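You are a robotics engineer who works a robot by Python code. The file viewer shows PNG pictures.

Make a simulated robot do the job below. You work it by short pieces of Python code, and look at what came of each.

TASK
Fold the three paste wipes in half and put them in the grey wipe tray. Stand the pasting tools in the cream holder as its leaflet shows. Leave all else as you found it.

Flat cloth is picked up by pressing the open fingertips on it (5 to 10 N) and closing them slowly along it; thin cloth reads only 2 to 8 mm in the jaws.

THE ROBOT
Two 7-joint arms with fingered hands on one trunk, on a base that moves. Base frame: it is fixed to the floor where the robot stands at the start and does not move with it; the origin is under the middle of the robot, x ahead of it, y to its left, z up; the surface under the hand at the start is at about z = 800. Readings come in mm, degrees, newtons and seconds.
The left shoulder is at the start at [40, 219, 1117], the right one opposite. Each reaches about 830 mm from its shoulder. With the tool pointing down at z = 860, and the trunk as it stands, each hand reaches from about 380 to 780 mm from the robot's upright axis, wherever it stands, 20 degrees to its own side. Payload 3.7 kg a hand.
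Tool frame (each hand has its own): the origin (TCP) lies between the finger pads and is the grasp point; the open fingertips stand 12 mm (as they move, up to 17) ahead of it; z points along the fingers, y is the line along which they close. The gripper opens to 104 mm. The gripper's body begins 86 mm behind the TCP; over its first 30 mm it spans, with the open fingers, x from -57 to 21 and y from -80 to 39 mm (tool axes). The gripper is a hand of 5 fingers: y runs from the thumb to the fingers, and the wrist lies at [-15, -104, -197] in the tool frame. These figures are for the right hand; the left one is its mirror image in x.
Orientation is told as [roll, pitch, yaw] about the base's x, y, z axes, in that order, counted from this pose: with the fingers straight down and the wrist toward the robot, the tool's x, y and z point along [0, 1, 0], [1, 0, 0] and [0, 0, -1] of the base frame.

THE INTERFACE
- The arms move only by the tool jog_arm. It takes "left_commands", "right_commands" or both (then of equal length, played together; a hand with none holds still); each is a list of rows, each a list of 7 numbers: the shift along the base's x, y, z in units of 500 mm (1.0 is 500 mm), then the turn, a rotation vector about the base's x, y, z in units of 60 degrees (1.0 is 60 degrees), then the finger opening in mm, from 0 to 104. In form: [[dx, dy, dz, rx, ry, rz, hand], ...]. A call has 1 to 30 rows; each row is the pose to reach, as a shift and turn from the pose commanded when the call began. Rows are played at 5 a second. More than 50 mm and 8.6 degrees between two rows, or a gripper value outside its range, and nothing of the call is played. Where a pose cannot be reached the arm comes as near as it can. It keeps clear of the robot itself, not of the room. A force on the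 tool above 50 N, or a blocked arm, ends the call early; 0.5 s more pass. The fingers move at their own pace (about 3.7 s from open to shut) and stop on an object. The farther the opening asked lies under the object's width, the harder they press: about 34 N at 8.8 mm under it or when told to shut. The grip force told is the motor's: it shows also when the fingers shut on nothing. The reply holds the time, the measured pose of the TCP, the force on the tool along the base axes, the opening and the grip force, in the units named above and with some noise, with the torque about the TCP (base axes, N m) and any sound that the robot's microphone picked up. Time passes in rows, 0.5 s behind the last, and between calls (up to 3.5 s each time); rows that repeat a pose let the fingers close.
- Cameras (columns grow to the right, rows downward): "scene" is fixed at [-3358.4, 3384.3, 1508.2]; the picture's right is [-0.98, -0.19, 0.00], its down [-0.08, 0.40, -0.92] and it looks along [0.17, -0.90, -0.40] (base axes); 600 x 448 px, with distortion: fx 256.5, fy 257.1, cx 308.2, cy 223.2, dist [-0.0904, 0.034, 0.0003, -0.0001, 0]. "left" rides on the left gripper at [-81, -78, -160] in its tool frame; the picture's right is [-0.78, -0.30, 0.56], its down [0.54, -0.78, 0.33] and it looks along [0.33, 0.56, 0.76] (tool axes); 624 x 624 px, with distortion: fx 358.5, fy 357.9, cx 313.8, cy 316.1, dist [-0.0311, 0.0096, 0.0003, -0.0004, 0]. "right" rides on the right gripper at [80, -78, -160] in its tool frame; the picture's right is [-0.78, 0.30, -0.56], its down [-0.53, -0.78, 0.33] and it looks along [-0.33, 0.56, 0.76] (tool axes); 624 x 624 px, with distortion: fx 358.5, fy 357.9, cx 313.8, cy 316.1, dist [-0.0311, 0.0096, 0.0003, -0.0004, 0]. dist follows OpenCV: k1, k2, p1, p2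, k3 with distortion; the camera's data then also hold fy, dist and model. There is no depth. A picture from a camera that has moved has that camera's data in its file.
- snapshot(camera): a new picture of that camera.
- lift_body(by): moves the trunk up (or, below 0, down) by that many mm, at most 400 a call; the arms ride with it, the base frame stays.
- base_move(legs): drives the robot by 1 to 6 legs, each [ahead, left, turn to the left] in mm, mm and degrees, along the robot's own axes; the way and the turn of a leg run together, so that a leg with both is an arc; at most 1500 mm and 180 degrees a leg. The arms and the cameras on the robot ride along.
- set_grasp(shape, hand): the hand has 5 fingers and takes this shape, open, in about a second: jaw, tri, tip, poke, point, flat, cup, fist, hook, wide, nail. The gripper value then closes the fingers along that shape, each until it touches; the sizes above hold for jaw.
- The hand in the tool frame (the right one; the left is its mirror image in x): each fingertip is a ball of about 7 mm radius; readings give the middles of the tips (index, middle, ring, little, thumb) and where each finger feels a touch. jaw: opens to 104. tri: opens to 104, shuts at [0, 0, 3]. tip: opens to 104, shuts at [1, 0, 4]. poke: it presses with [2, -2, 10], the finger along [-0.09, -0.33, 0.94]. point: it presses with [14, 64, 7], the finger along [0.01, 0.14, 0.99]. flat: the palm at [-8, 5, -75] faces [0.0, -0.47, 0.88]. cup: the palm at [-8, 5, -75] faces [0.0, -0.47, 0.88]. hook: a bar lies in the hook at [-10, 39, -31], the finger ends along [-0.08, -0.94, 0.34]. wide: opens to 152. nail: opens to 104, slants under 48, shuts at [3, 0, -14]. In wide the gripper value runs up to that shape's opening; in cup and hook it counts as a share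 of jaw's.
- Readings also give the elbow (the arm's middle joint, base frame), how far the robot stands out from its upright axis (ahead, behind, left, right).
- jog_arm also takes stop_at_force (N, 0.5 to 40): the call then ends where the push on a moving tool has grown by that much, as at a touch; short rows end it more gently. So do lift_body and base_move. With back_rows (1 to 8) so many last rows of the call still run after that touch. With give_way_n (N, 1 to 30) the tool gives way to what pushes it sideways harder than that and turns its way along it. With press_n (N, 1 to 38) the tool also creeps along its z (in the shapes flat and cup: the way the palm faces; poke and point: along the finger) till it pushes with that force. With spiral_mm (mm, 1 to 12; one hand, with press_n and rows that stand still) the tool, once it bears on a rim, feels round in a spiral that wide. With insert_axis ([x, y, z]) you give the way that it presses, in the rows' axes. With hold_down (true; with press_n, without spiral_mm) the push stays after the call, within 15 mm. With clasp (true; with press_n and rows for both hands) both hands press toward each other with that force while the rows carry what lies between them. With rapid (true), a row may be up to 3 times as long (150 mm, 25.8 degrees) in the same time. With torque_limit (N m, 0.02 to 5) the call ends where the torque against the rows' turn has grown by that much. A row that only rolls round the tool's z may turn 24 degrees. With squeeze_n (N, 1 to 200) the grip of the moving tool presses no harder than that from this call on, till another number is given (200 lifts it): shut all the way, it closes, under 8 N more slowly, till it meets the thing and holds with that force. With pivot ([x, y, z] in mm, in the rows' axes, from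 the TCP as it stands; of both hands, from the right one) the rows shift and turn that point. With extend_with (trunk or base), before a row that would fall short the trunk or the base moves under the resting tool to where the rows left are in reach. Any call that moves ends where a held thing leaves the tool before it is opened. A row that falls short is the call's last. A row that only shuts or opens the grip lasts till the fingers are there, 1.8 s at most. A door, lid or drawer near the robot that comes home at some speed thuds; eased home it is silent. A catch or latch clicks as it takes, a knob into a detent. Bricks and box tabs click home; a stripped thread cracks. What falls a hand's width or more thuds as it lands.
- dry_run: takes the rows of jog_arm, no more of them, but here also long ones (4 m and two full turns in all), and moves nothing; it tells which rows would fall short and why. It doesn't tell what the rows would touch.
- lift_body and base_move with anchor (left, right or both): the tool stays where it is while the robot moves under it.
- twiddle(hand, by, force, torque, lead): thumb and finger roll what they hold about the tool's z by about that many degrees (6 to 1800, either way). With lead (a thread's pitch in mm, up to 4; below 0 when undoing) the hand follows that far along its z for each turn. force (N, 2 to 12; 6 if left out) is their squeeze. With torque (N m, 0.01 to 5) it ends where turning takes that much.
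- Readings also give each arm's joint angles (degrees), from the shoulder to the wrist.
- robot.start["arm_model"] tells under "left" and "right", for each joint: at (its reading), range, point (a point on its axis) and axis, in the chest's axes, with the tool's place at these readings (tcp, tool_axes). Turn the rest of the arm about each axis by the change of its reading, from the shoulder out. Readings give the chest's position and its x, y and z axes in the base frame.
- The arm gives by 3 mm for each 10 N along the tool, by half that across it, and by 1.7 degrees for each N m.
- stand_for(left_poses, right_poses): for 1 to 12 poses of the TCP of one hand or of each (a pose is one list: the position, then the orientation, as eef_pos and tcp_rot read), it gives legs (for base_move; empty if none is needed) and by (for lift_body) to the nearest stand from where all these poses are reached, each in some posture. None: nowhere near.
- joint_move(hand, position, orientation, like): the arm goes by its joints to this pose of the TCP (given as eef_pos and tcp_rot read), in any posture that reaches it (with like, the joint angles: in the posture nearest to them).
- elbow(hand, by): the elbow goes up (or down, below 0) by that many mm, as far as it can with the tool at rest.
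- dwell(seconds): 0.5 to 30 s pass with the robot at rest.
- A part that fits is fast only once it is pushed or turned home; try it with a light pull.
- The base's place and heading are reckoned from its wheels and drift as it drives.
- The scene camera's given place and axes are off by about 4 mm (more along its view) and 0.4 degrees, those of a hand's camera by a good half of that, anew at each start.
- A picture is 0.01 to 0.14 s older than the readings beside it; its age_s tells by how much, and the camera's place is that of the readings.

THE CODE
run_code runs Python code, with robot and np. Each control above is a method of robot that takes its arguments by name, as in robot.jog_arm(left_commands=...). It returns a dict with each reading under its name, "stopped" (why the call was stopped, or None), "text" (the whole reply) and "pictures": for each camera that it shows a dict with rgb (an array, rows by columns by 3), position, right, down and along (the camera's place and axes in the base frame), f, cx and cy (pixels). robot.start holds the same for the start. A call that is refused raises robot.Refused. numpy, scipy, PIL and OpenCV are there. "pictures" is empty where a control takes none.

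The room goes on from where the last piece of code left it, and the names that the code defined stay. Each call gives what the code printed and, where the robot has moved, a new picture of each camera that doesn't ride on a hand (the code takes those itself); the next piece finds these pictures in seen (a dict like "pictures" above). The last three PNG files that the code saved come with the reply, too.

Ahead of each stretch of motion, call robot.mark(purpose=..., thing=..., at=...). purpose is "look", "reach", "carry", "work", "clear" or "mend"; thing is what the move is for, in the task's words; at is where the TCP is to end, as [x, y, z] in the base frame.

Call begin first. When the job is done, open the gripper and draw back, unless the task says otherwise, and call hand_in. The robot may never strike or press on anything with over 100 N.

Request:
begin()

```text
The code runs in /workdir/runs/start0.
t: 0.0
left_eef_pos: [571.4, 140.6, 1049.3]
left_tcp_rot: [-0.1, 0.7, 0.1]
left_ft_force: [0.0, 0.0, 0.0]
left_torque: [0.0, 0.0, 0.0]
left_finger_gap: 103.7
left_grip_force: 0.0
left_shape: jaw
left_fingertips: [[-5.6, 57.8, 2.6], [11.0, 59.1, 3.1], [28.2, 59.3, -0.4], [43.0, 57.5, -19.2], [0.0, -59.2, 1.7]]
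left_joint angles: [90.4, 33.1, -65.7, 92.5, 60.6, -93.5, 52.1]
left_elbow: [315.9, 377.0, 1127.0]
right_eef_pos: [450.0, -348.9, 991.5]
right_tcp_rot: [-0.1, -0.2, -0.4]
right_ft_force: [0.0, 0.0, 0.0]
right_torque: [0.0, 0.0, 0.0]
right_finger_gap: 103.7
right_grip_force: 0.1
right_shape: jaw
right_fingertips: [[6.3, 57.4, 2.6], [-11.2, 59.2, 3.3], [-27.5, 58.8, 0.1], [-42.9, 56.2, -18.9], [0.0, -59.4, 2.2]]
right_joint angles: [52.8, 74.5, -32.1, 119.6, -111.3, 84.2, -142.7]
right_elbow: [126.0, -522.2, 1072.9]
trunk travel left (down, up): [-354.0, 117.0]
robot x, y, heading: [1.6, -0.8, 0.1]
stands out: [650.0, 370.0, 450.0, 600.0]
chest position: [1.9, -1.2, 1116.4]
chest axes: [[1.0, 0.0, -0.0018], [0.0, 1.0, 0.001], [0.0018, -0.001, 1.0]]
at 0 s; pictures: scene
```

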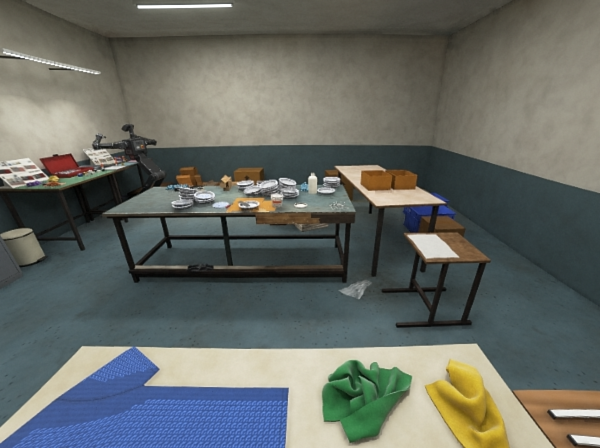

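```python
from PIL import Image
import cv2, json
print(robot.start.keys())
s=robot.start['pictures']['scene']
Image.fromarray(s['rgb'][100:280,0:200]).resize((1200,1080),Image.LANCZOS).save('scene_crop.png')
L=robot.snapshot(camera='left'); R=robot.snapshot(camera='right')
print(L['text'])
for k,r in (('left',L),('right',R)):
    p=r['pictures'][k]
    print({a:b for a,b in p.items() if a!='rgb'})
    Image.fromarray(p['rgb']).resize((1248,1248),Image.LANCZOS).save(k+'.png')
print(robot.start['arm_model'])
```

```text
dict_keys(['stopped', 'text', 't', 'left_eef_pos', 'left_tcp_rot', 'left_ft_force', 'left_torque', 'left_finger_gap', 'left_grip_force', 'left_shape', 'left_fingertips', 'left_joint angles', 'left_elbow', 'right_eef_pos', 'right_tcp_rot', 'right_ft_force', 'right_torque', 'right_finger_gap', 'right_grip_force', 'right_shape', 'right_fingertips', 'right_joint angles', 'right_elbow', 'trunk travel left (down, up)', 'robot x, y, heading', 'stands out', 'chest position', 'chest axes', 'pictures', 'arm_model'])
taken
{'position': array([ 495.2,   60.4, 1210.4]), 'right': array([-0.3013, -0.7768, -0.553 ]), 'down': array([-0.7815,  0.5334, -0.3234]), 'along': array([ 0.5462,  0.3348, -0.7679]), 'f': 358.5, 'cx': 313.8, 'cy': 316.1, 'fy': 357.9, 'dist': array([-0.0311,  0.0096,  0.0003, -0.0004,  0.    ]), 'model': 'radial', 'age_s': 0.119}
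{'position': array([ 372.9, -267.3, 1150.4]), 'right': array([ 0.2881, -0.7781,  0.5583]), 'down': array([-0.7796, -0.5291, -0.3353]), 'along': array([ 0.5562, -0.3385, -0.7589]), 'f': 358.5, 'cx': 313.8, 'cy': 316.1, 'fy': 357.9, 'dist': array([-0.0311,  0.0096,  0.0003, -0.0004,  0.    ]), 'model': 'radial', 'age_s': 0.11}
{'left': {'at': [90.43, 33.09, -65.75, 92.46, 60.62, -93.48, 52.14], 'range': [[-66.0, 170.0], [-23.0, 147.0], [-147.0, 147.0], [2.0, 144.0], [-164.0, 164.0], [-115.0, 115.0], [-172.0, 172.0]], 'point': [[38.0, 151.7, 0.5], [38.0, 220.3, 0.4], [117.7, 272.2, 1.1], [313.6, 378.2, 11.1], [373.6, 314.7, 50.5], [464.7, 158.2, 133.2], [497.4, 158.1, 89.0]], 'axis': [[0.0, -1.0, 0.001], [-0.0094, 0.001, 1.0], [-0.8378, -0.5459, -0.0073], [0.2328, -0.3451, -0.9092], [-0.4575, 0.7862, -0.4155], [-0.6336, -0.6161, -0.468], [-0.595, 0.0014, 0.8038]], 'slides': [False, False, False, False, False, False, False], 'tcp': [567.5, 142.8, -64.8], 'tool_axes': [[-0.0015, 1.0, -0.0029], [1.0, 0.0015, -0.0086], [-0.0086, -0.0029, -1.0]]}, 'right': {'at': [52.76, 74.45, -32.07, 119.55, -111.29, 84.19, -142.65], 'range': [[-66.0, 170.0], [-23.0, 147.0], [-147.0, 147.0], [2.0, 144.0], [-164.0, 164.0], [-115.0, 115.0], [-172.0, 172.0]], 'point': [[38.0, -149.5, 0.8], [38.0, -218.0, 0.9], [58.3, -309.7, -14.4], [124.1, -520.8, -42.8], [202.0, -480.0, -4.7], [340.2, -360.7, 74.6], [373.6, -361.1, 30.9]], 'axis': [[0.0, -1.0, 0.001], [-0.6037, -0.0008, -0.7972], [0.2137, -0.9636, -0.1608], [-0.3303, -0.2262, 0.9164], [0.6944, 0.5994, 0.3983], [-0.4758, 0.7976, -0.3708], [0.6075, -0.0069, -0.7943]], 'slides': [False, False, False, False, False, False, False], 'tcp': [446.2, -347.1, -121.9], 'tool_axes': [[0.0077, 1.0, -0.0028], [0.9999, -0.0077, 0.0071], [0.0071, -0.0029, -1.0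]]}}
at 0 s; pictures: scene_crop.png, left.png, right.png
```

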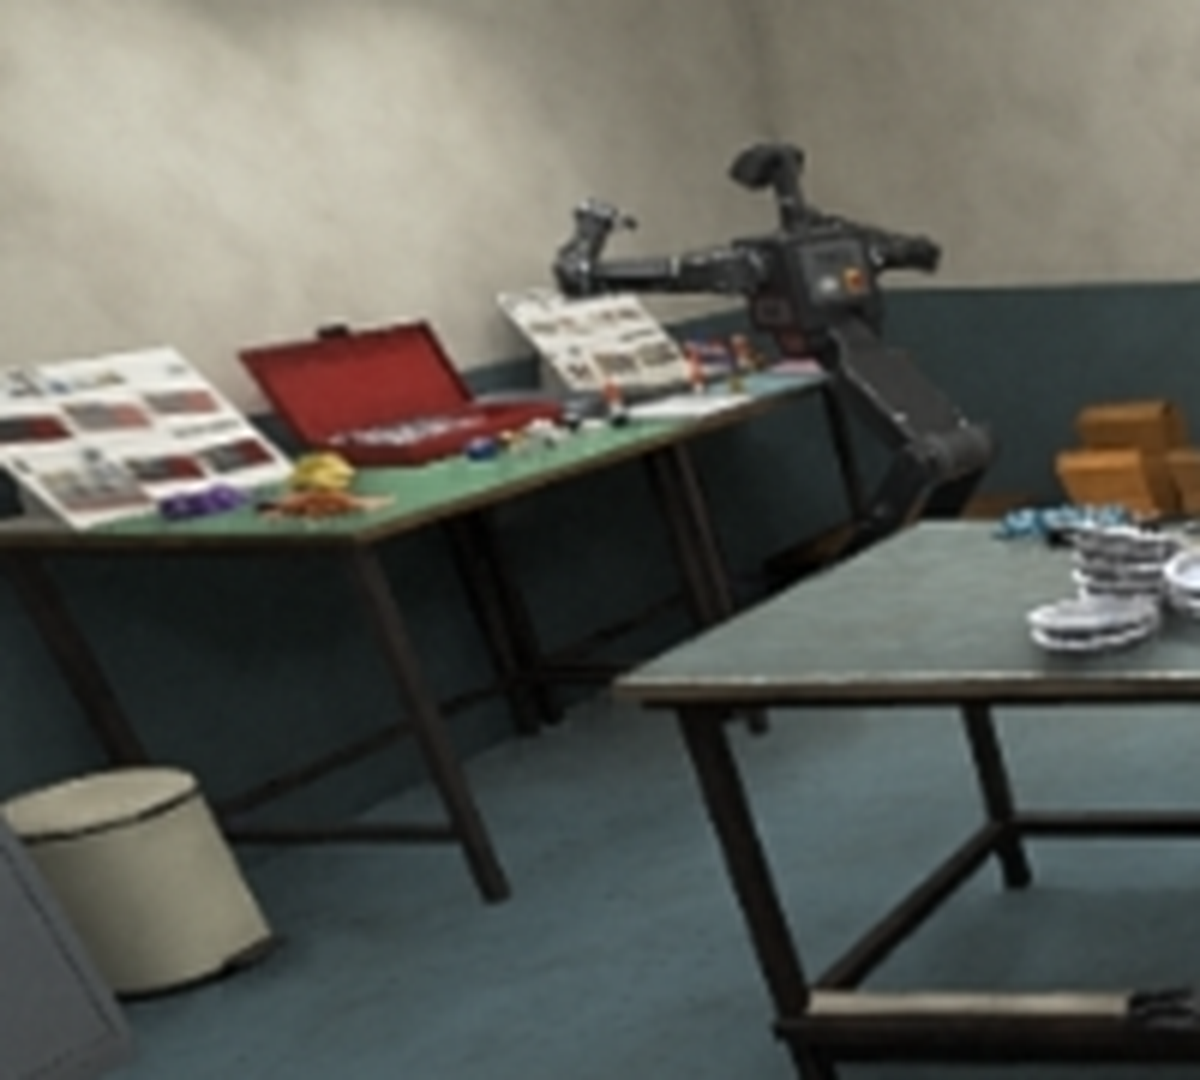

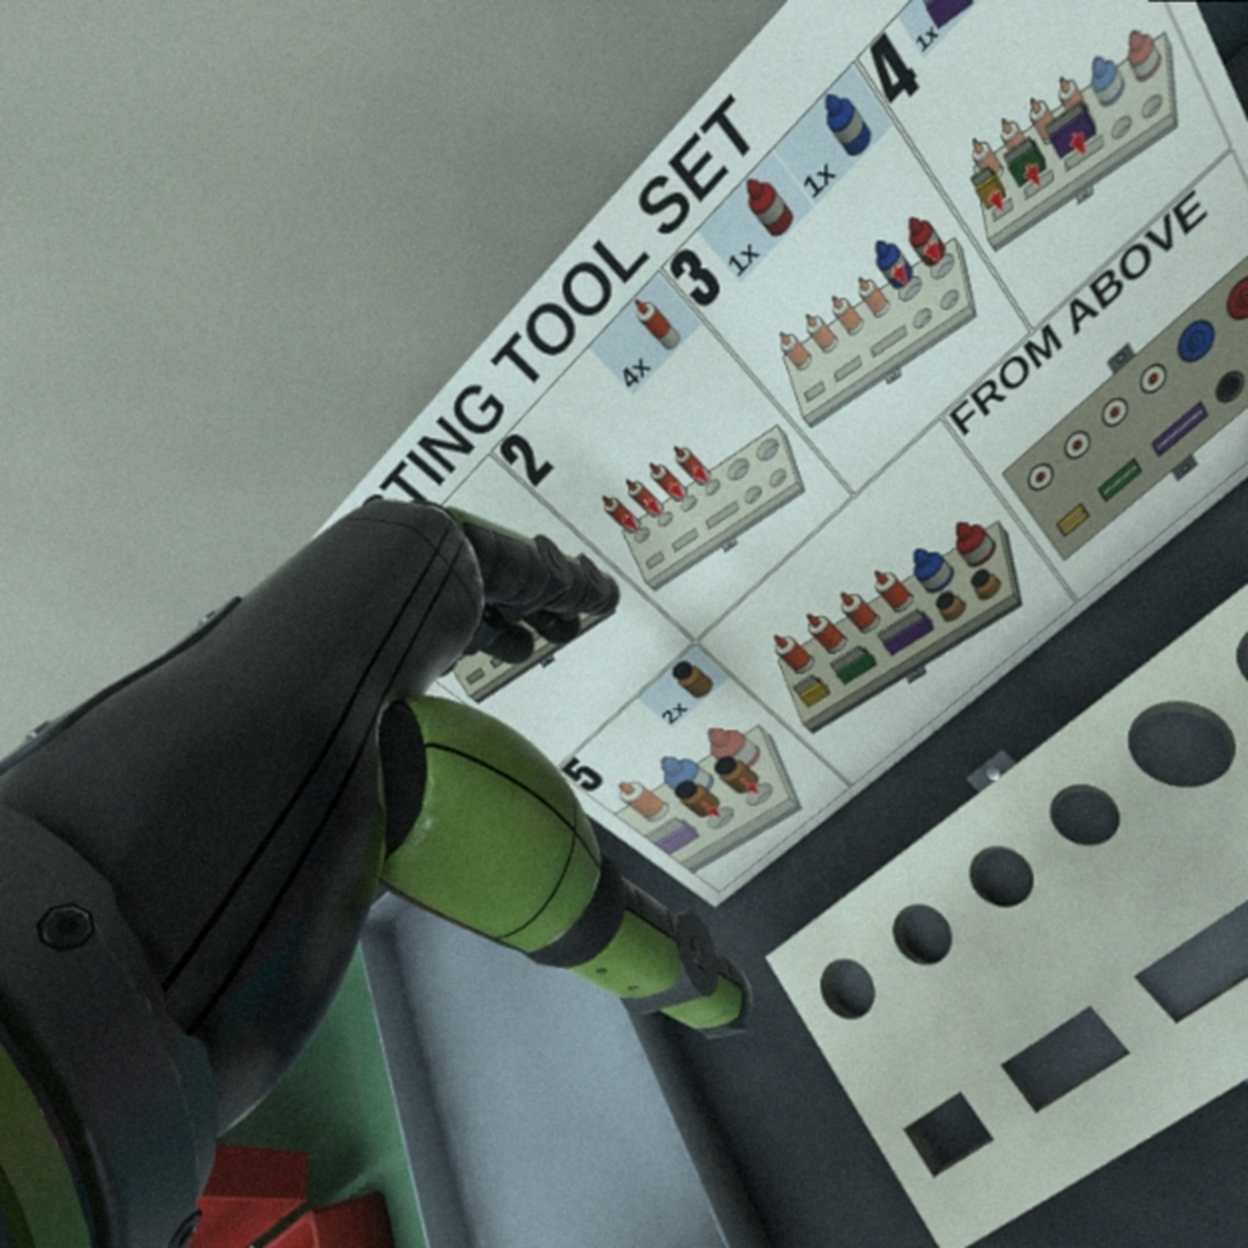

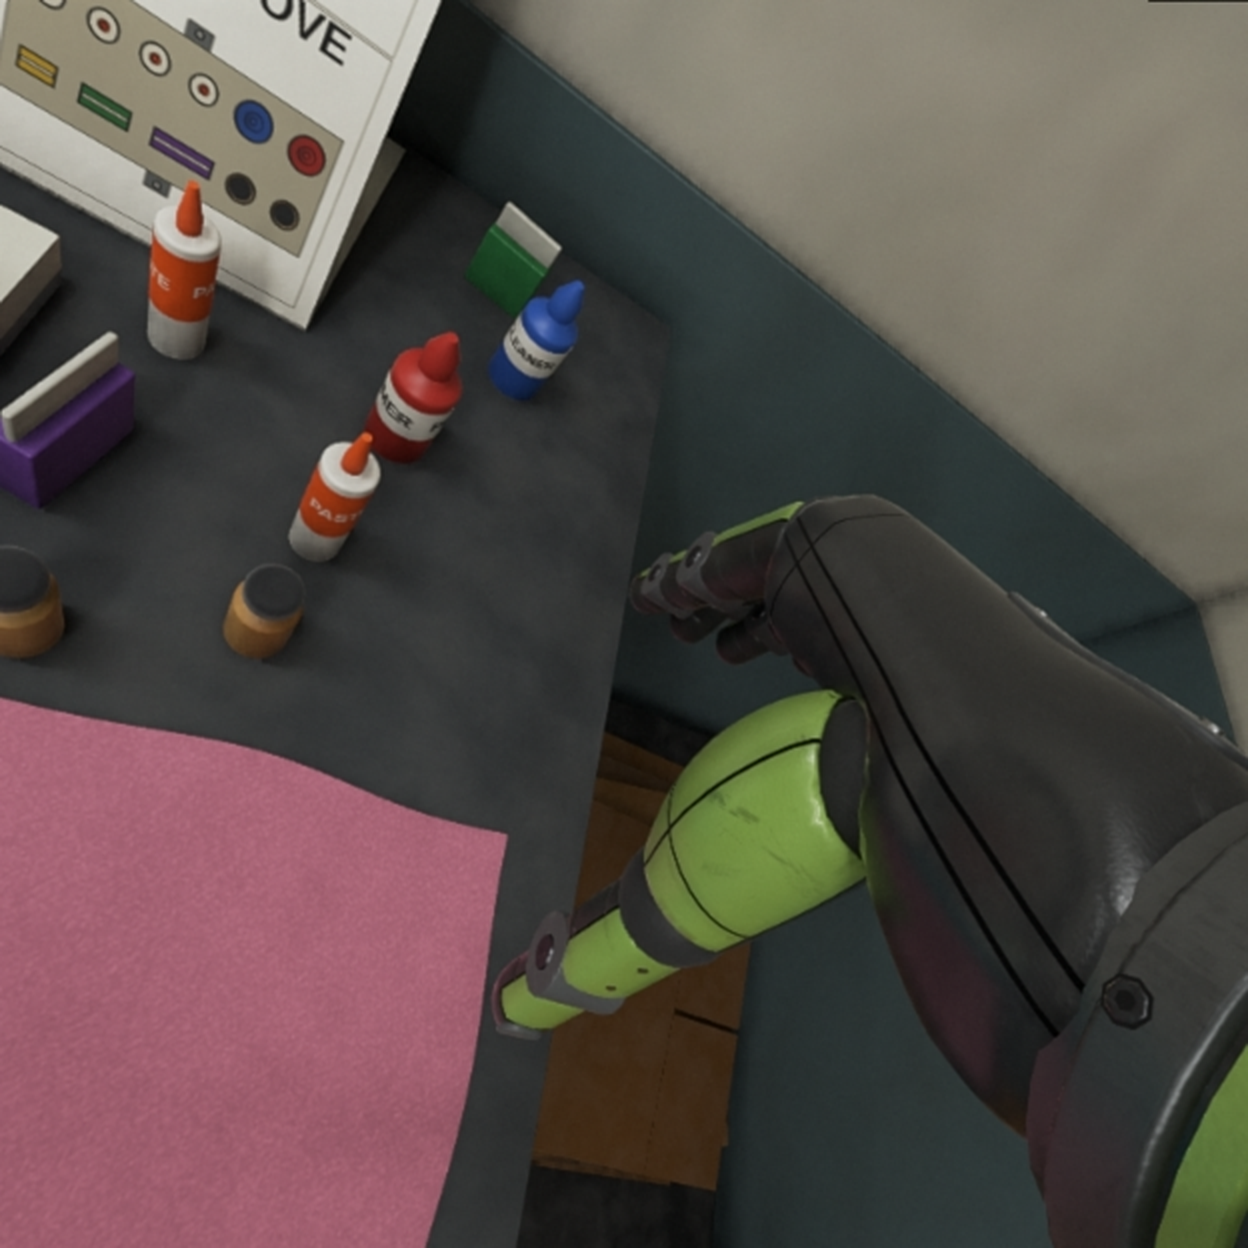

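```python
from scipy.spatial.transform import Rotation as Rot
from PIL import ImageDraw
def Kof(p): return np.array([[p['f'],0,p['cx']],[0,p.get('fy',p['f']),p['cy']],[0,0,1.]])
def Rof(p): return np.array([p['right'],p['down'],p['along']])
def proj(p,X):
    X=np.atleast_2d(np.array(X,float)); c=(X-p['position'])@Rof(p).T
    x=c[:,0]/c[:,2]; y=c[:,1]/c[:,2]; k1,k2,p1,p2,k3=p['dist']; r2=x*x+y*y
    d=1+k1*r2+k2*r2*r2
    xd=x*d+2*p1*x*y+p2*(r2+2*x*x); yd=y*d+p1*(r2+2*y*y)+2*p2*x*y
    uv=np.stack([p['f']*xd+p['cx'],p['fy']*yd+p['cy']],1)
    uv[(c[:,2]<1)|(r2>3)]=-1e4
    return uv
def ray(p,u,v):
    n=cv2.undistortPoints(np.array([[[u,v]]],float),Kof(p),np.array(p['dist'],float))[0,0]
    d=np.array([n[0],n[1],1])@Rof(p); return d/np.linalg.norm(d)
def bp(p,u,v,z=800):
    d=ray(p,u,v); return p['position']+d*(z-p['position'][2])/d[2]
def tri(*obs):
    A=np.zeros((3,3)); b=np.zeros(3)
    for p,u,v in obs:
        d=ray(p,u,v); M=np.eye(3)-np.outer(d,d); A+=M; b+=M@p['position']
    X=np.linalg.solve(A,b)
    return X,[round(float(np.linalg.norm(proj(p,X)[0]-[u,v])),1) for p,u,v in obs]
def ortho(p,z=800,xr=(250,1000),yr=(-550,550),s=1.2,grid=True):
    H=int((xr[1]-xr[0])*s); W=int((yr[1]-yr[0])*s)
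    xs=xr[1]-np.arange(H)/s; ys=yr[1]-np.arange(W)/s
    X,Y=np.meshgrid(xs,ys,indexing='ij')
    uv=proj(p,np.stack([X.ravel(),Y.ravel(),np.full(X.size,z)],1)).reshape(H,W,2).astype(np.float32)
    im=cv2.remap(p['rgb'],uv[...,0],uv[...,1],cv2.INTER_CUBIC)
    return im
def gridim(im,xr,yr,s,step=50):
    I=Image.fromarray(im); d=ImageDraw.Draw(I,'RGBA')
    for x in range(int(np.ceil(xr[0]/step))*step,int(xr[1])+1,step):
        d.line([(0,(xr[1]-x)*s),(I.width,(xr[1]-x)*s)],fill=(0,255,255,70)); d.text((2,(xr[1]-x)*s),str(x),fill=(255,255,0))
    for y in range(int(np.ceil(yr[0]/step))*step,int(yr[1])+1,step):
        d.line([((yr[1]-y)*s,0),((yr[1]-y)*s,I.height)],fill=(0,255,255,70)); d.text(((yr[1]-y)*s+2,2),str(y),fill=(255,255,0))
    return I
def top(ps,name,z=800,xr=(250,1000),yr=(-550,550),s=1.2,step=50):
    if isinstance(ps,dict): ps=[ps]
    im=None
    for p in ps:
        o=ortho(p,z,xr,yr,s)
        if im is None: im=o
        else:
            m=im.sum(2)==0; im[m]=o[m]
    gridim(im,xr,yr,s,step).save(name)
L0=L['pictures']['left']; R0=R['pictures']['right']; S0=s
top([L0,R0],'top.png')
def crop(p,box,name,k=4):
    Image.fromarray(p['rgb']).crop(box).resize(((box[2]-box[0])*k,(box[3]-box[1])*k),Image.BICUBIC).save(name)
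crop(L0,(270,0,624,460),'leaf.png',3)
crop(S0,(60,120,160,200),'sc.png',12)
```

```text
at 0 s; pictures: top.png, leaf.png, sc.png
```

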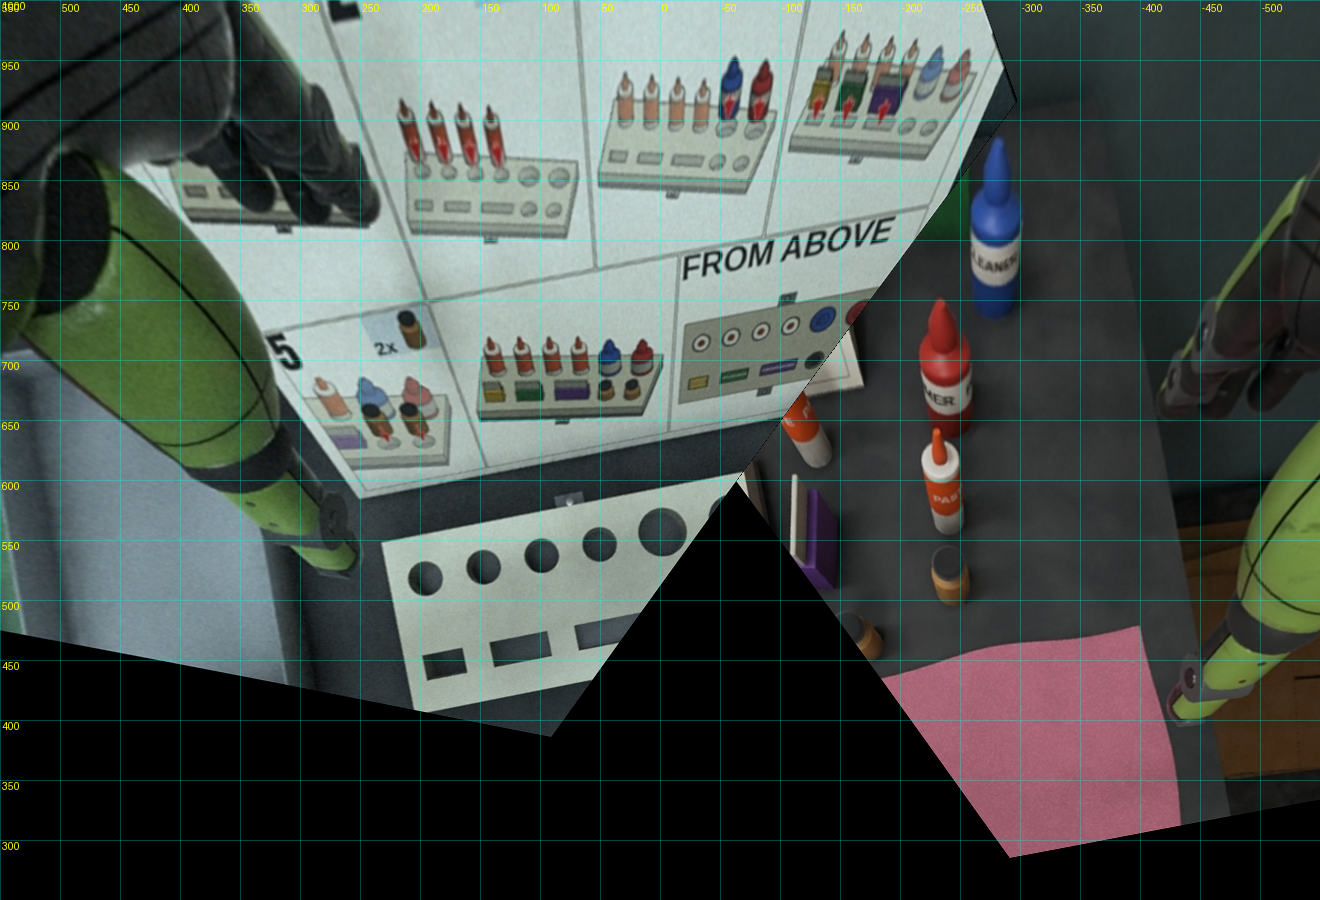

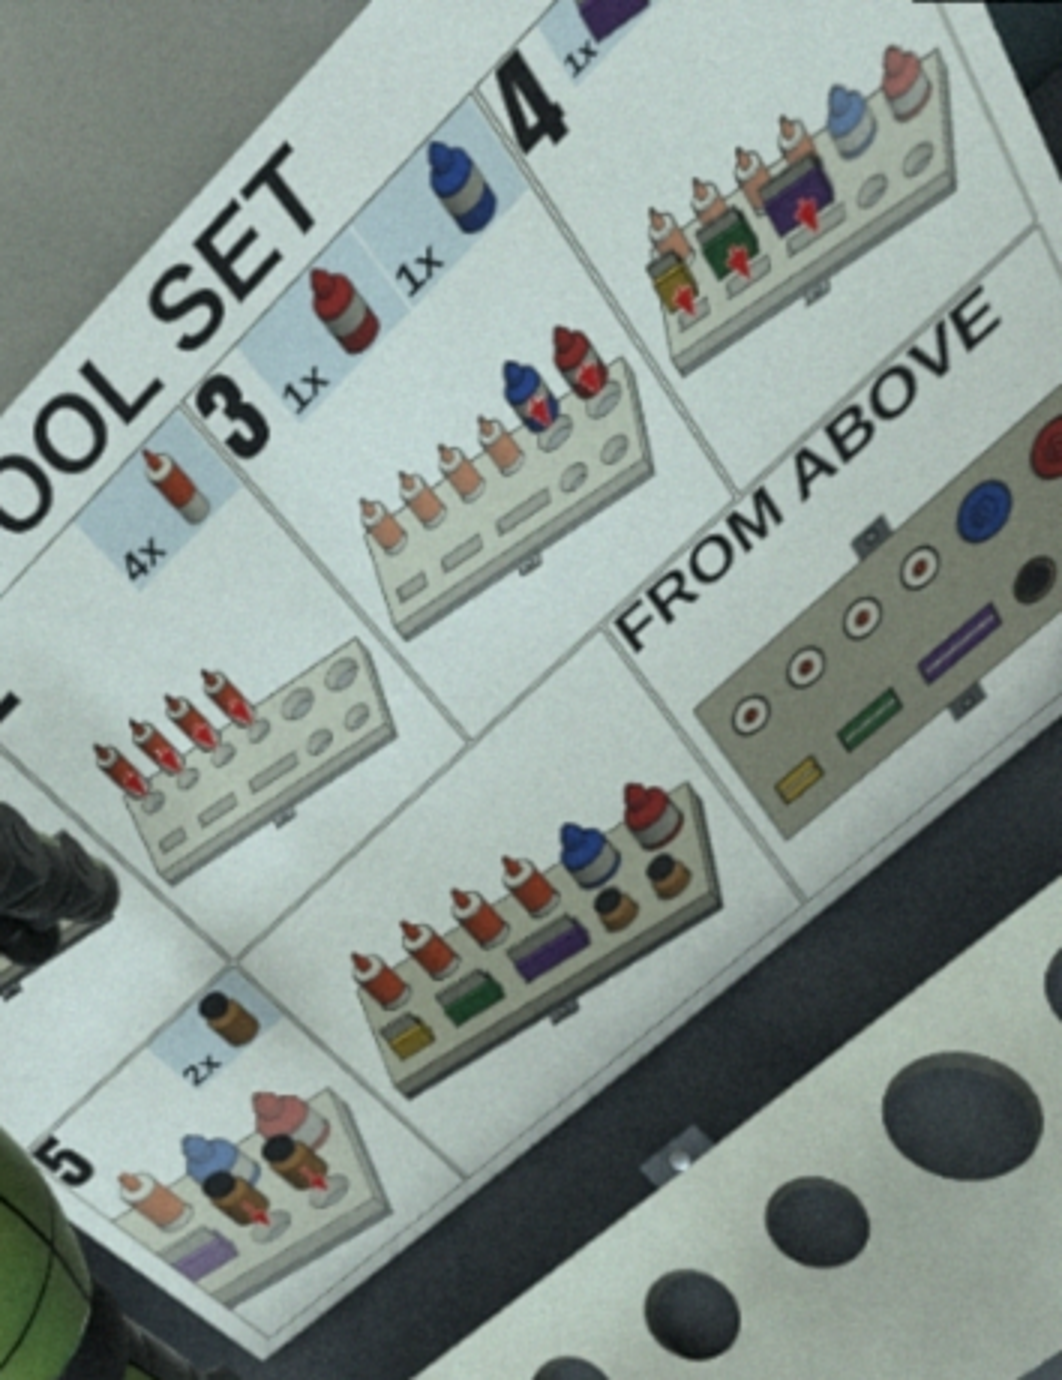

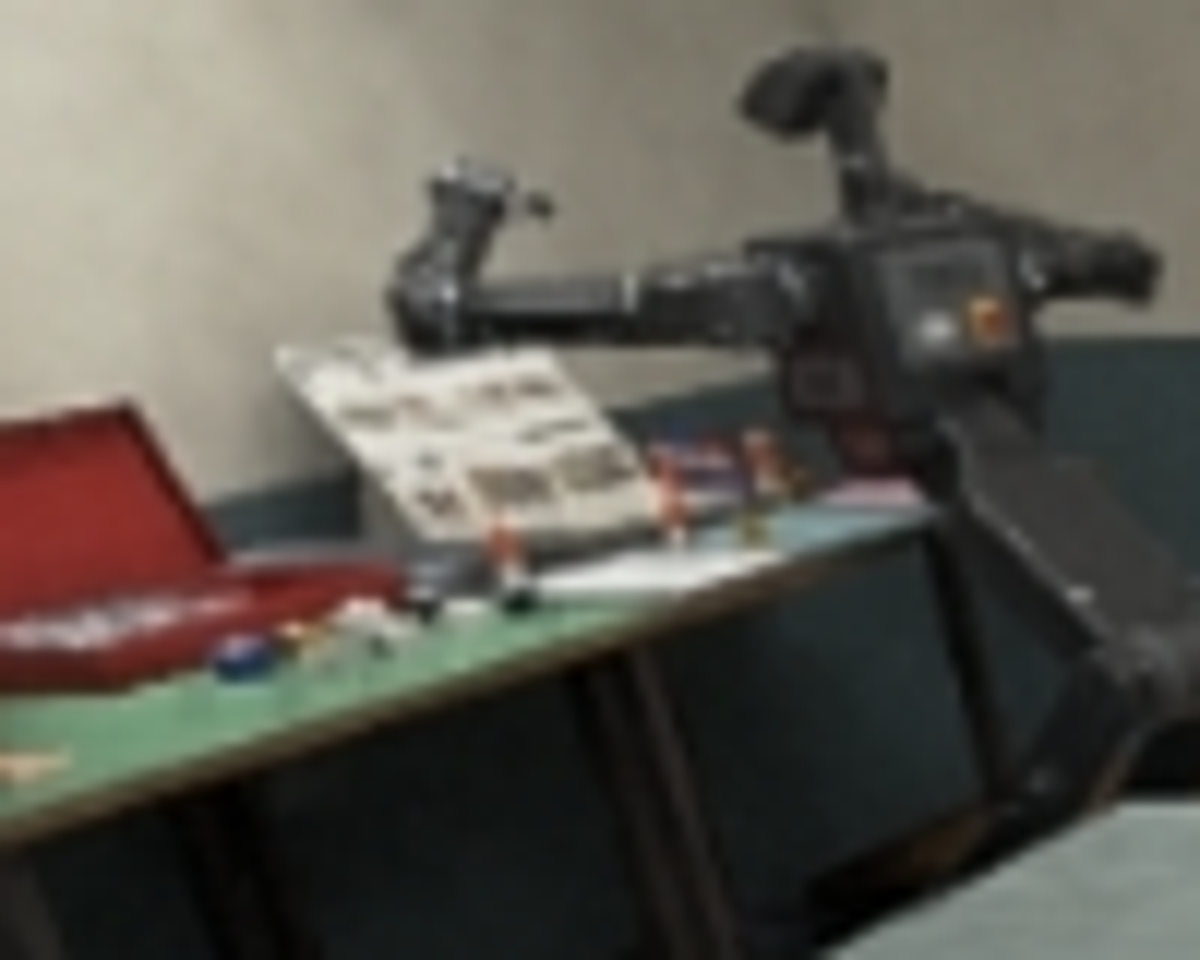

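```python
for uv in [(137.1,162.5),(113.3,171.6),(60,189.5),(103,214),(153,187),(355,211),(120,167),(124,165.5),(105,168)]:
    print(uv,bp(S0,*uv,z=800).round())
for uv in [(125,221),(135,281),(168,248),(83,250),(184,193),(250,190)]:
    print('floor',uv,bp(S0,*uv,z=0).round())
top(S0,'sctop.png',z=800,xr=(-1500,1200),yr=(-1000,2000),s=0.4,step=250)
crop(S0,(90,110,230,230),'sc.png',9)
print(robot.stand_for(left_poses=[[300,200,810,0,0,0]],right_poses=[[300,-300,810,0,0,0]]))
```

```text
(137.1, 162.5) [127. -55. 800.]
(113.3, 171.6) [-81. 588. 800.]
(60, 189.5) [-287. 1434.  800.]
(103, 214) [-1433.  1936.   800.]
(153, 187) [-1260.  1186.   800.]
(355, 211) [-3361.  1507.   800.]
(120, 167) [105. 298. 800.]
(124, 165.5) [142. 190. 800.]
(105, 168) [287. 390. 800.]
floor (125, 221) [102. 478.   0.]
floor (135, 281) [-1289.  1741.     0.]
floor (168, 248) [-1164.  1084.     0.]
floor (83, 250) [-134. 1352.    0.]
floor (184, 193) [   89. -1001.     0.]
floor (250, 190) [-1186. -1431.     0.]
{'stopped': None, 'text': 'legs: []\nby: 100.0', 'legs': [], 'by': 100.0, 'pictures': {}}
at 0 s; pictures: scene, sctop.png, sc.png
```

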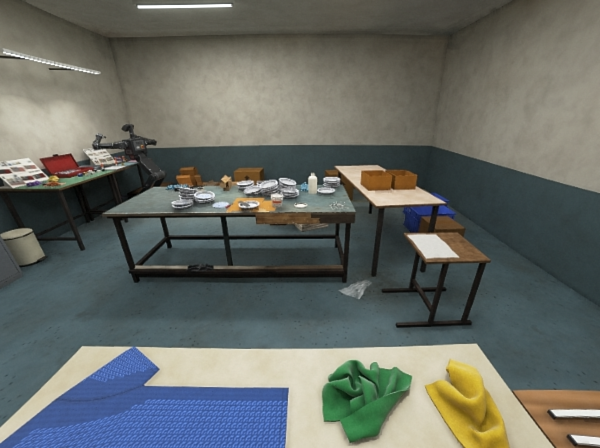

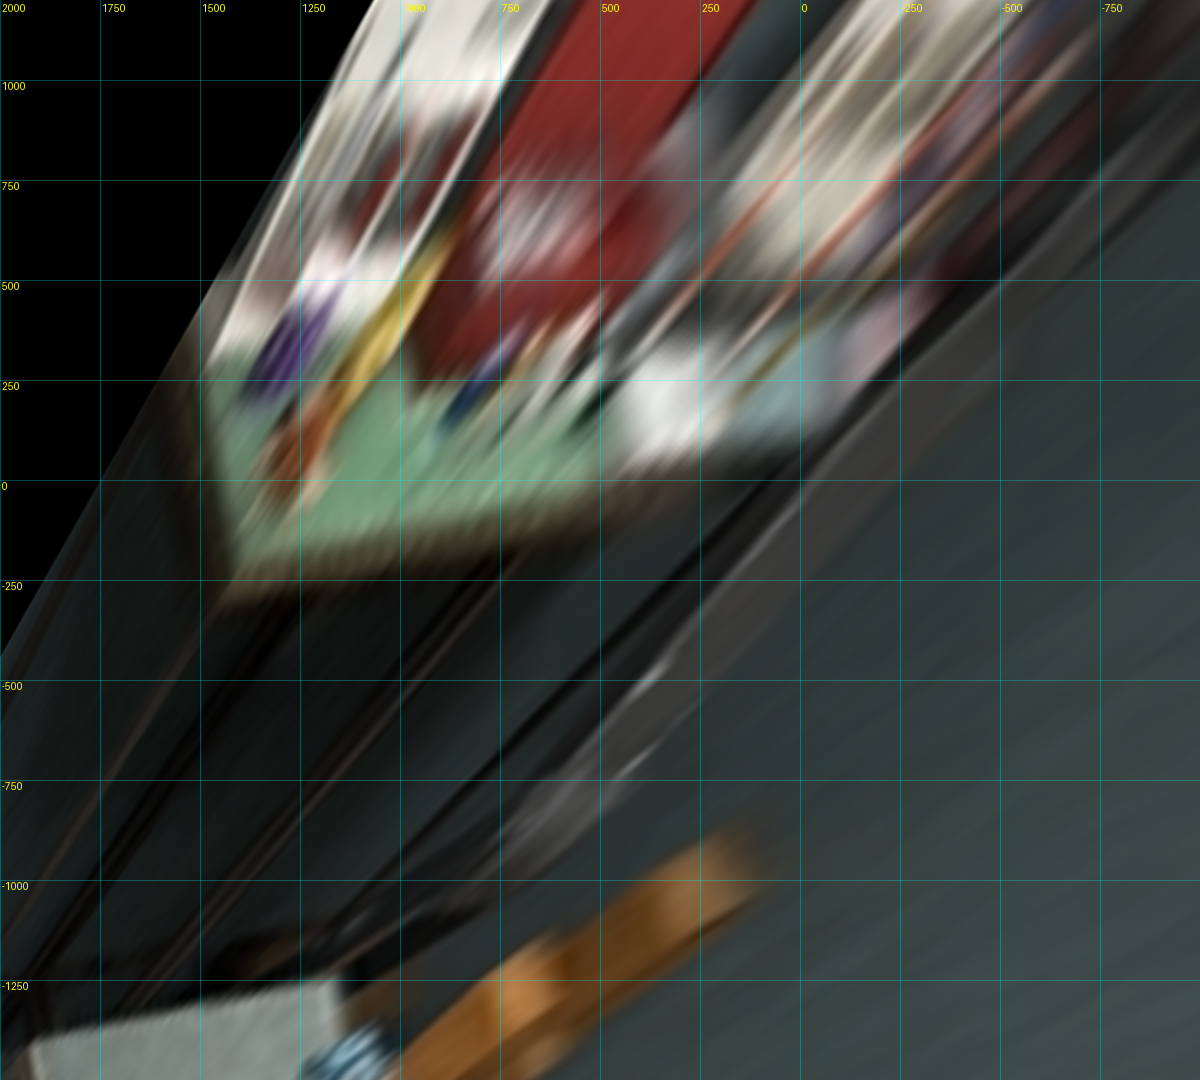

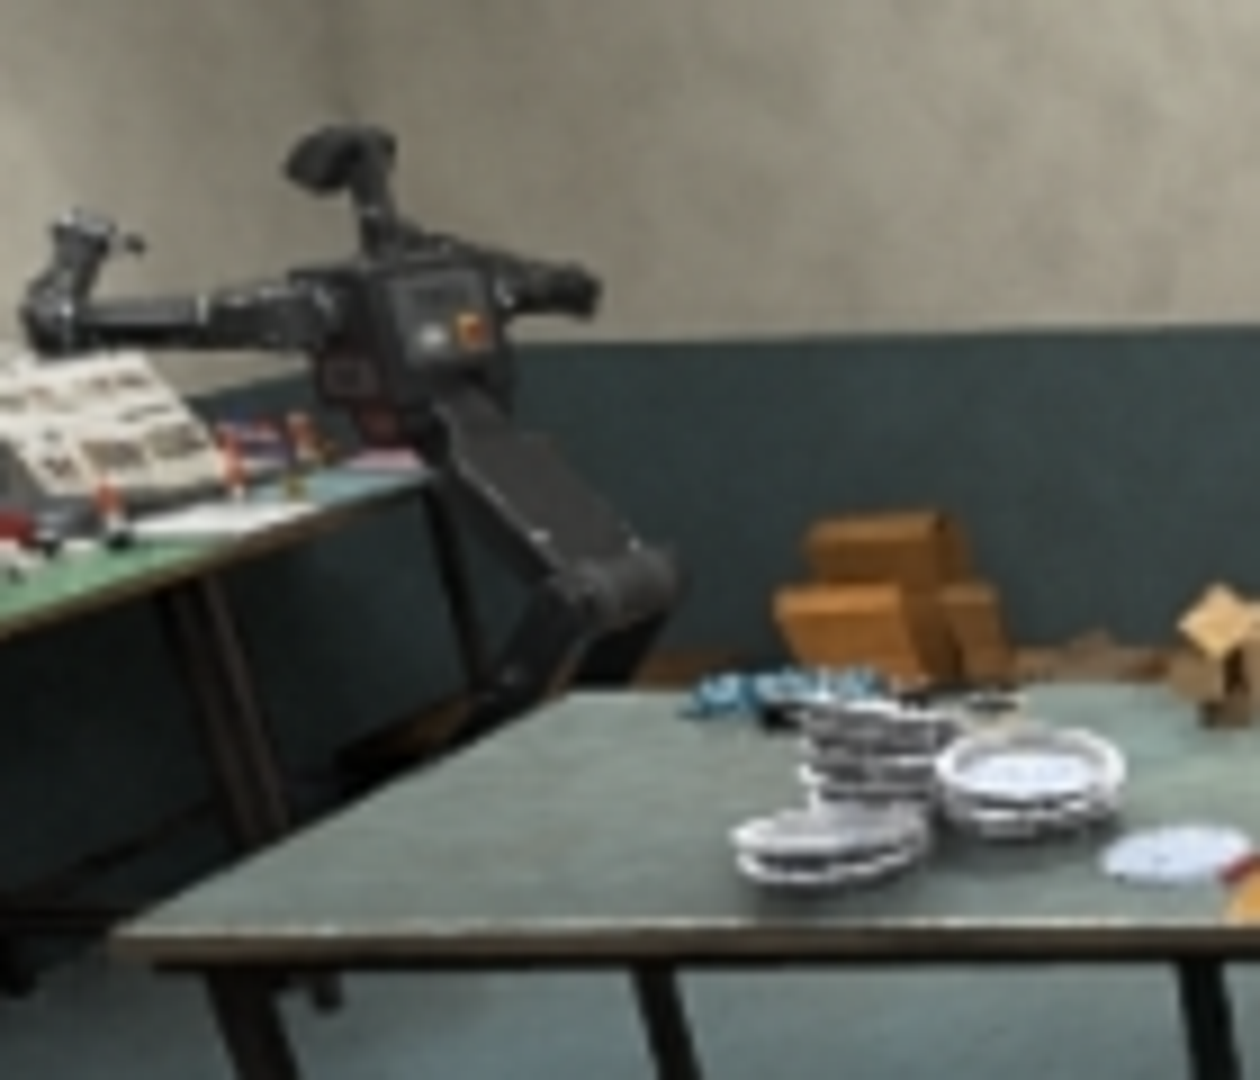

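```python
TH=10.5
Rz=lambda a: Rot.from_euler('z',a,degrees=True).as_matrix()
def T2B(p): return Rz(TH)@np.array(p,float)
def B2T(p): return Rz(-TH)@np.array(p,float)
RD=np.array([[0,1,0],[1,0,0],[0,0,-1.]]).T
def rpy2R(r): return Rot.from_euler('xyz',r,degrees=True).as_matrix()@RD
def R2rpy(R): return Rot.from_matrix(R@RD.T).as_euler('xyz',degrees=True)
ST=dict(robot.start)
def upd(r):
    for k,v in r.items():
        if k not in('pictures','text'): ST[k]=v
    return r
def show(r=None,hands=('left','right')):
    print('t',ST['t'],'stopped',ST.get('stopped'))
    for h in hands:
        print(h,'T',B2T(ST[h+'_eef_pos']).round(1),'rpyT',R2rpy(Rz(-TH)@rpy2R(ST[h+'_tcp_rot'])).round(1),'F',B2T(ST[h+'_ft_force']).round(1),'gap',ST[h+'_finger_gap'],'grip',ST[h+'_grip_force'],'q',ST[h+'_joint angles'])
    b=ST['robot x, y, heading']; print('base T',B2T([b[0],b[1],0])[:2].round(1),round(b[2]-TH,1),'chest z',ST['chest position'][2])
    if r is not None:
        for l in r['text'].split('\n'):
            if not any(l.startswith(k) for k in ('t:','left_','right_','trunk','robot x','stands','chest')) or 'touch' in l: print('  >',l)
def leg_to(u,v,hd=0):
    b=ST['robot x, y, heading']; tgt=T2B([u,v,0]); d=Rz(-b[2])@(tgt-np.array([b[0],b[1],0])); a=hd+TH-b[2]
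    ar=np.radians(a); k=1 if abs(ar)<1e-4 else (ar/2)/np.sin(ar/2)
    d=Rz(-a/2)@d*k
    return [float(d[0]),float(d[1]),float(a)]
def camT(p):
    q=dict(p)
    for k in('position','right','down','along'): q[k]=B2T(p[k])
    return q
def snap(h): return camT(robot.snapshot(camera=h)['pictures'][h])
L0T,R0T=camT(L0),camT(R0)
leg=leg_to(-290,130); print(leg)
robot.mark(purpose='reach',thing='paste wipes',at=T2B([281,271,1049]).round().tolist())
r=upd(robot.base_move(legs=[leg])); show(r)
L1,R1=snap('left'),snap('right')
Image.fromarray(np.hstack([L1['rgb'],R1['rgb']])).resize((1872,936),Image.BICUBIC).save('both.png')
top([L1,R1],'top.png',xr=(50,850),yr=(-600,600),s=1.1)
```

```text
[-302.52310956355143, 104.26897873133046, 10.4]
t 2.8 stopped None
left T [ 278.9  267.3 1049.4] rpyT [-0.   0.7 -0.6] F [ 0.3 -0.4 -0.4] gap 103.7 grip 0.1 q [90.5, 33.0, -65.8, 92.3, 60.6, -93.5, 52.1]
right T [ 151.  -221.1  991.5] rpyT [ 0.  -0.1 -1.1] F [ 0.2  0.6 -0.2] gap 103.7 grip 0.1 q [52.8, 74.4, -32.1, 119.5, -111.2, 84.2, -142.7]
base T [-295.2  135.5] -0.7 chest z 1116.5
at 3 s; pictures: scene, both.png, top.png
```

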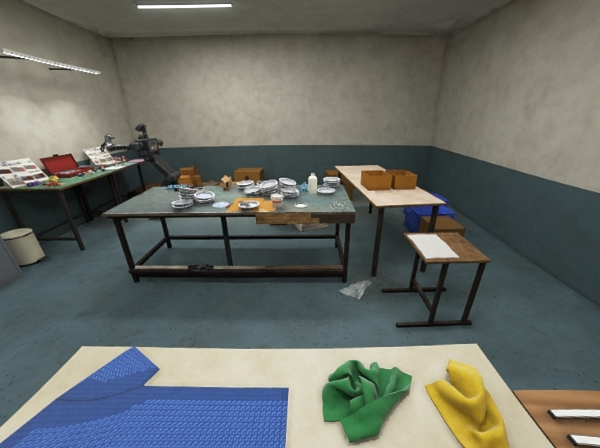

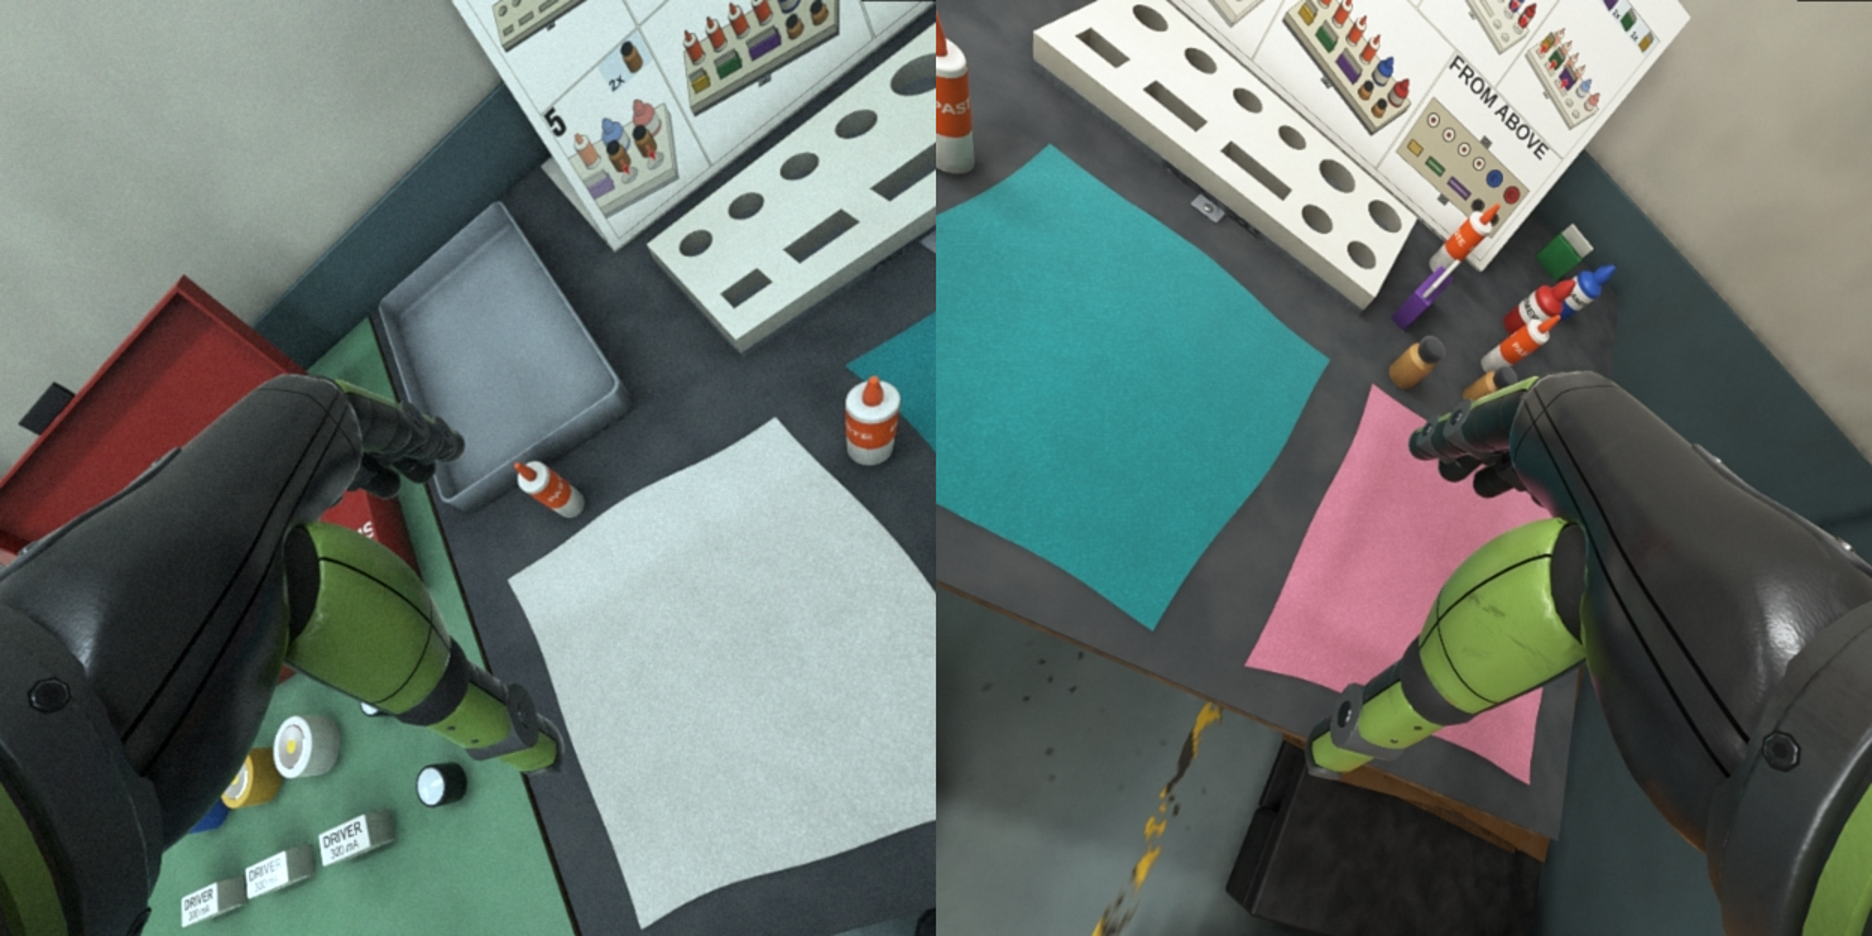

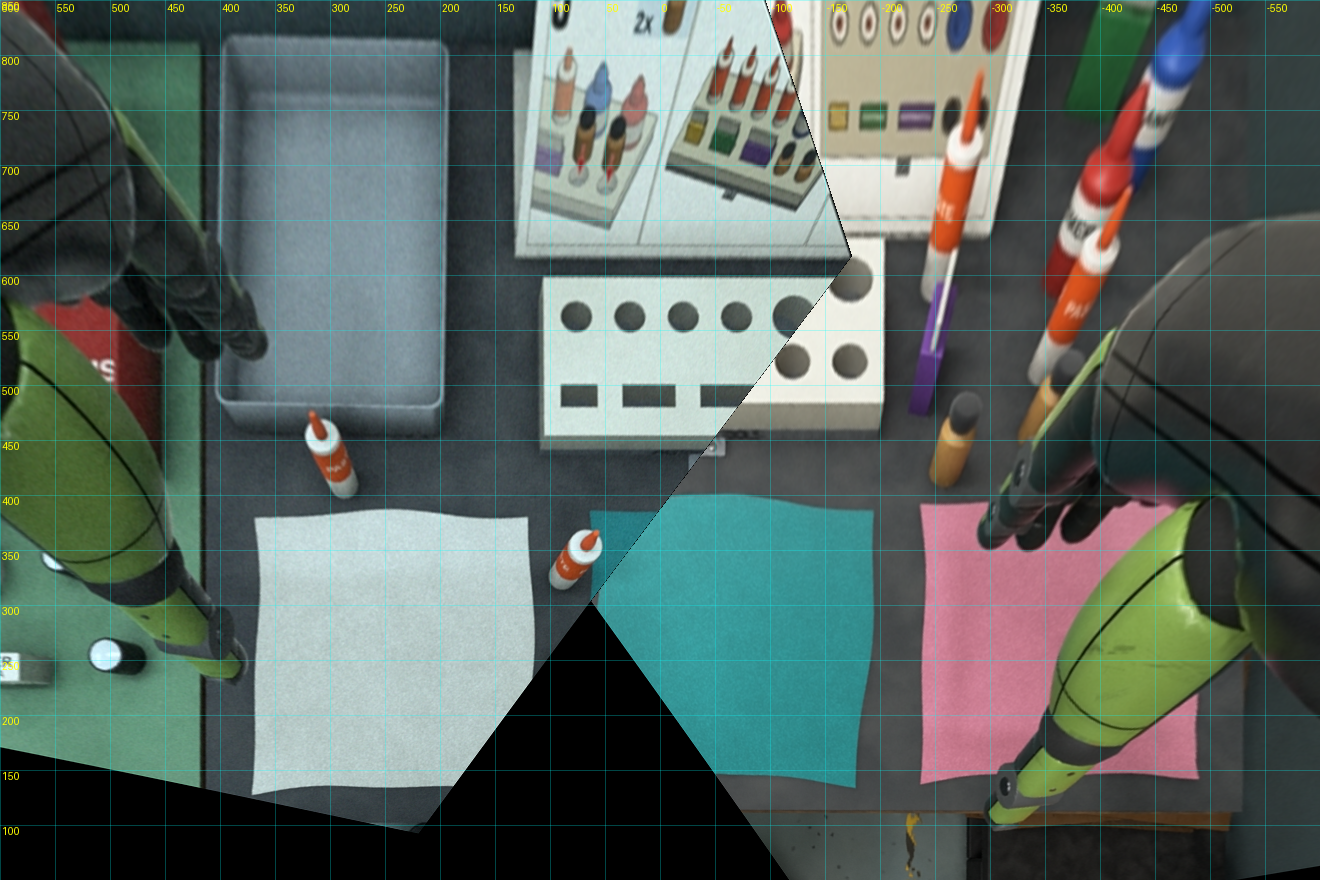

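```python
def cropg(p,box,name=None,k=4,step=20,pts=None):
    I=Image.fromarray(p['rgb']).crop(box).resize(((box[2]-box[0])*k,(box[3]-box[1])*k),Image.BICUBIC)
    d=ImageDraw.Draw(I,'RGBA')
    for x in range((box[0]//step+1)*step,box[2],step):
        X=(x-box[0]+.5)*k; d.line([(X,0),(X,8)],fill=(255,255,0,255)); d.text((X+2,8),str(x),fill=(255,255,0))
        for y in range((box[1]//step+1)*step,box[3],step):
            Y=(y-box[1]+.5)*k; d.ellipse([X-1,Y-1,X+1,Y+1],fill=(0,255,255,200))
    for y in range((box[1]//step+1)*step,box[3],step):
        Y=(y-box[1]+.5)*k; d.line([(0,Y),(8,Y)],fill=(255,255,0,255)); d.text((10,Y-5),str(y),fill=(255,255,0))
    if pts is not None:
        for u,v in proj(p,pts):
            X=(u-box[0]+.5)*k; Y=(v-box[1]+.5)*k; d.ellipse([X-1.5,Y-1.5,X+1.5,Y+1.5],fill=(255,0,255,255))
    if name: I.save(name)
    return I
cropg(L1,(230,110,624,380),'a.png',4)
cropg(R1,(0,0,470,290),'b.png',4)
cropg(L0T,(80,340,624,624),'c.png',3)
print(L1['position'],R1['position'])
```

```text
[ 201.58252663  187.70768486 1210.5       ] [  75.47356432 -138.77781194 1150.6       ]
at 3 s; pictures: a.png, b.png, c.png
```

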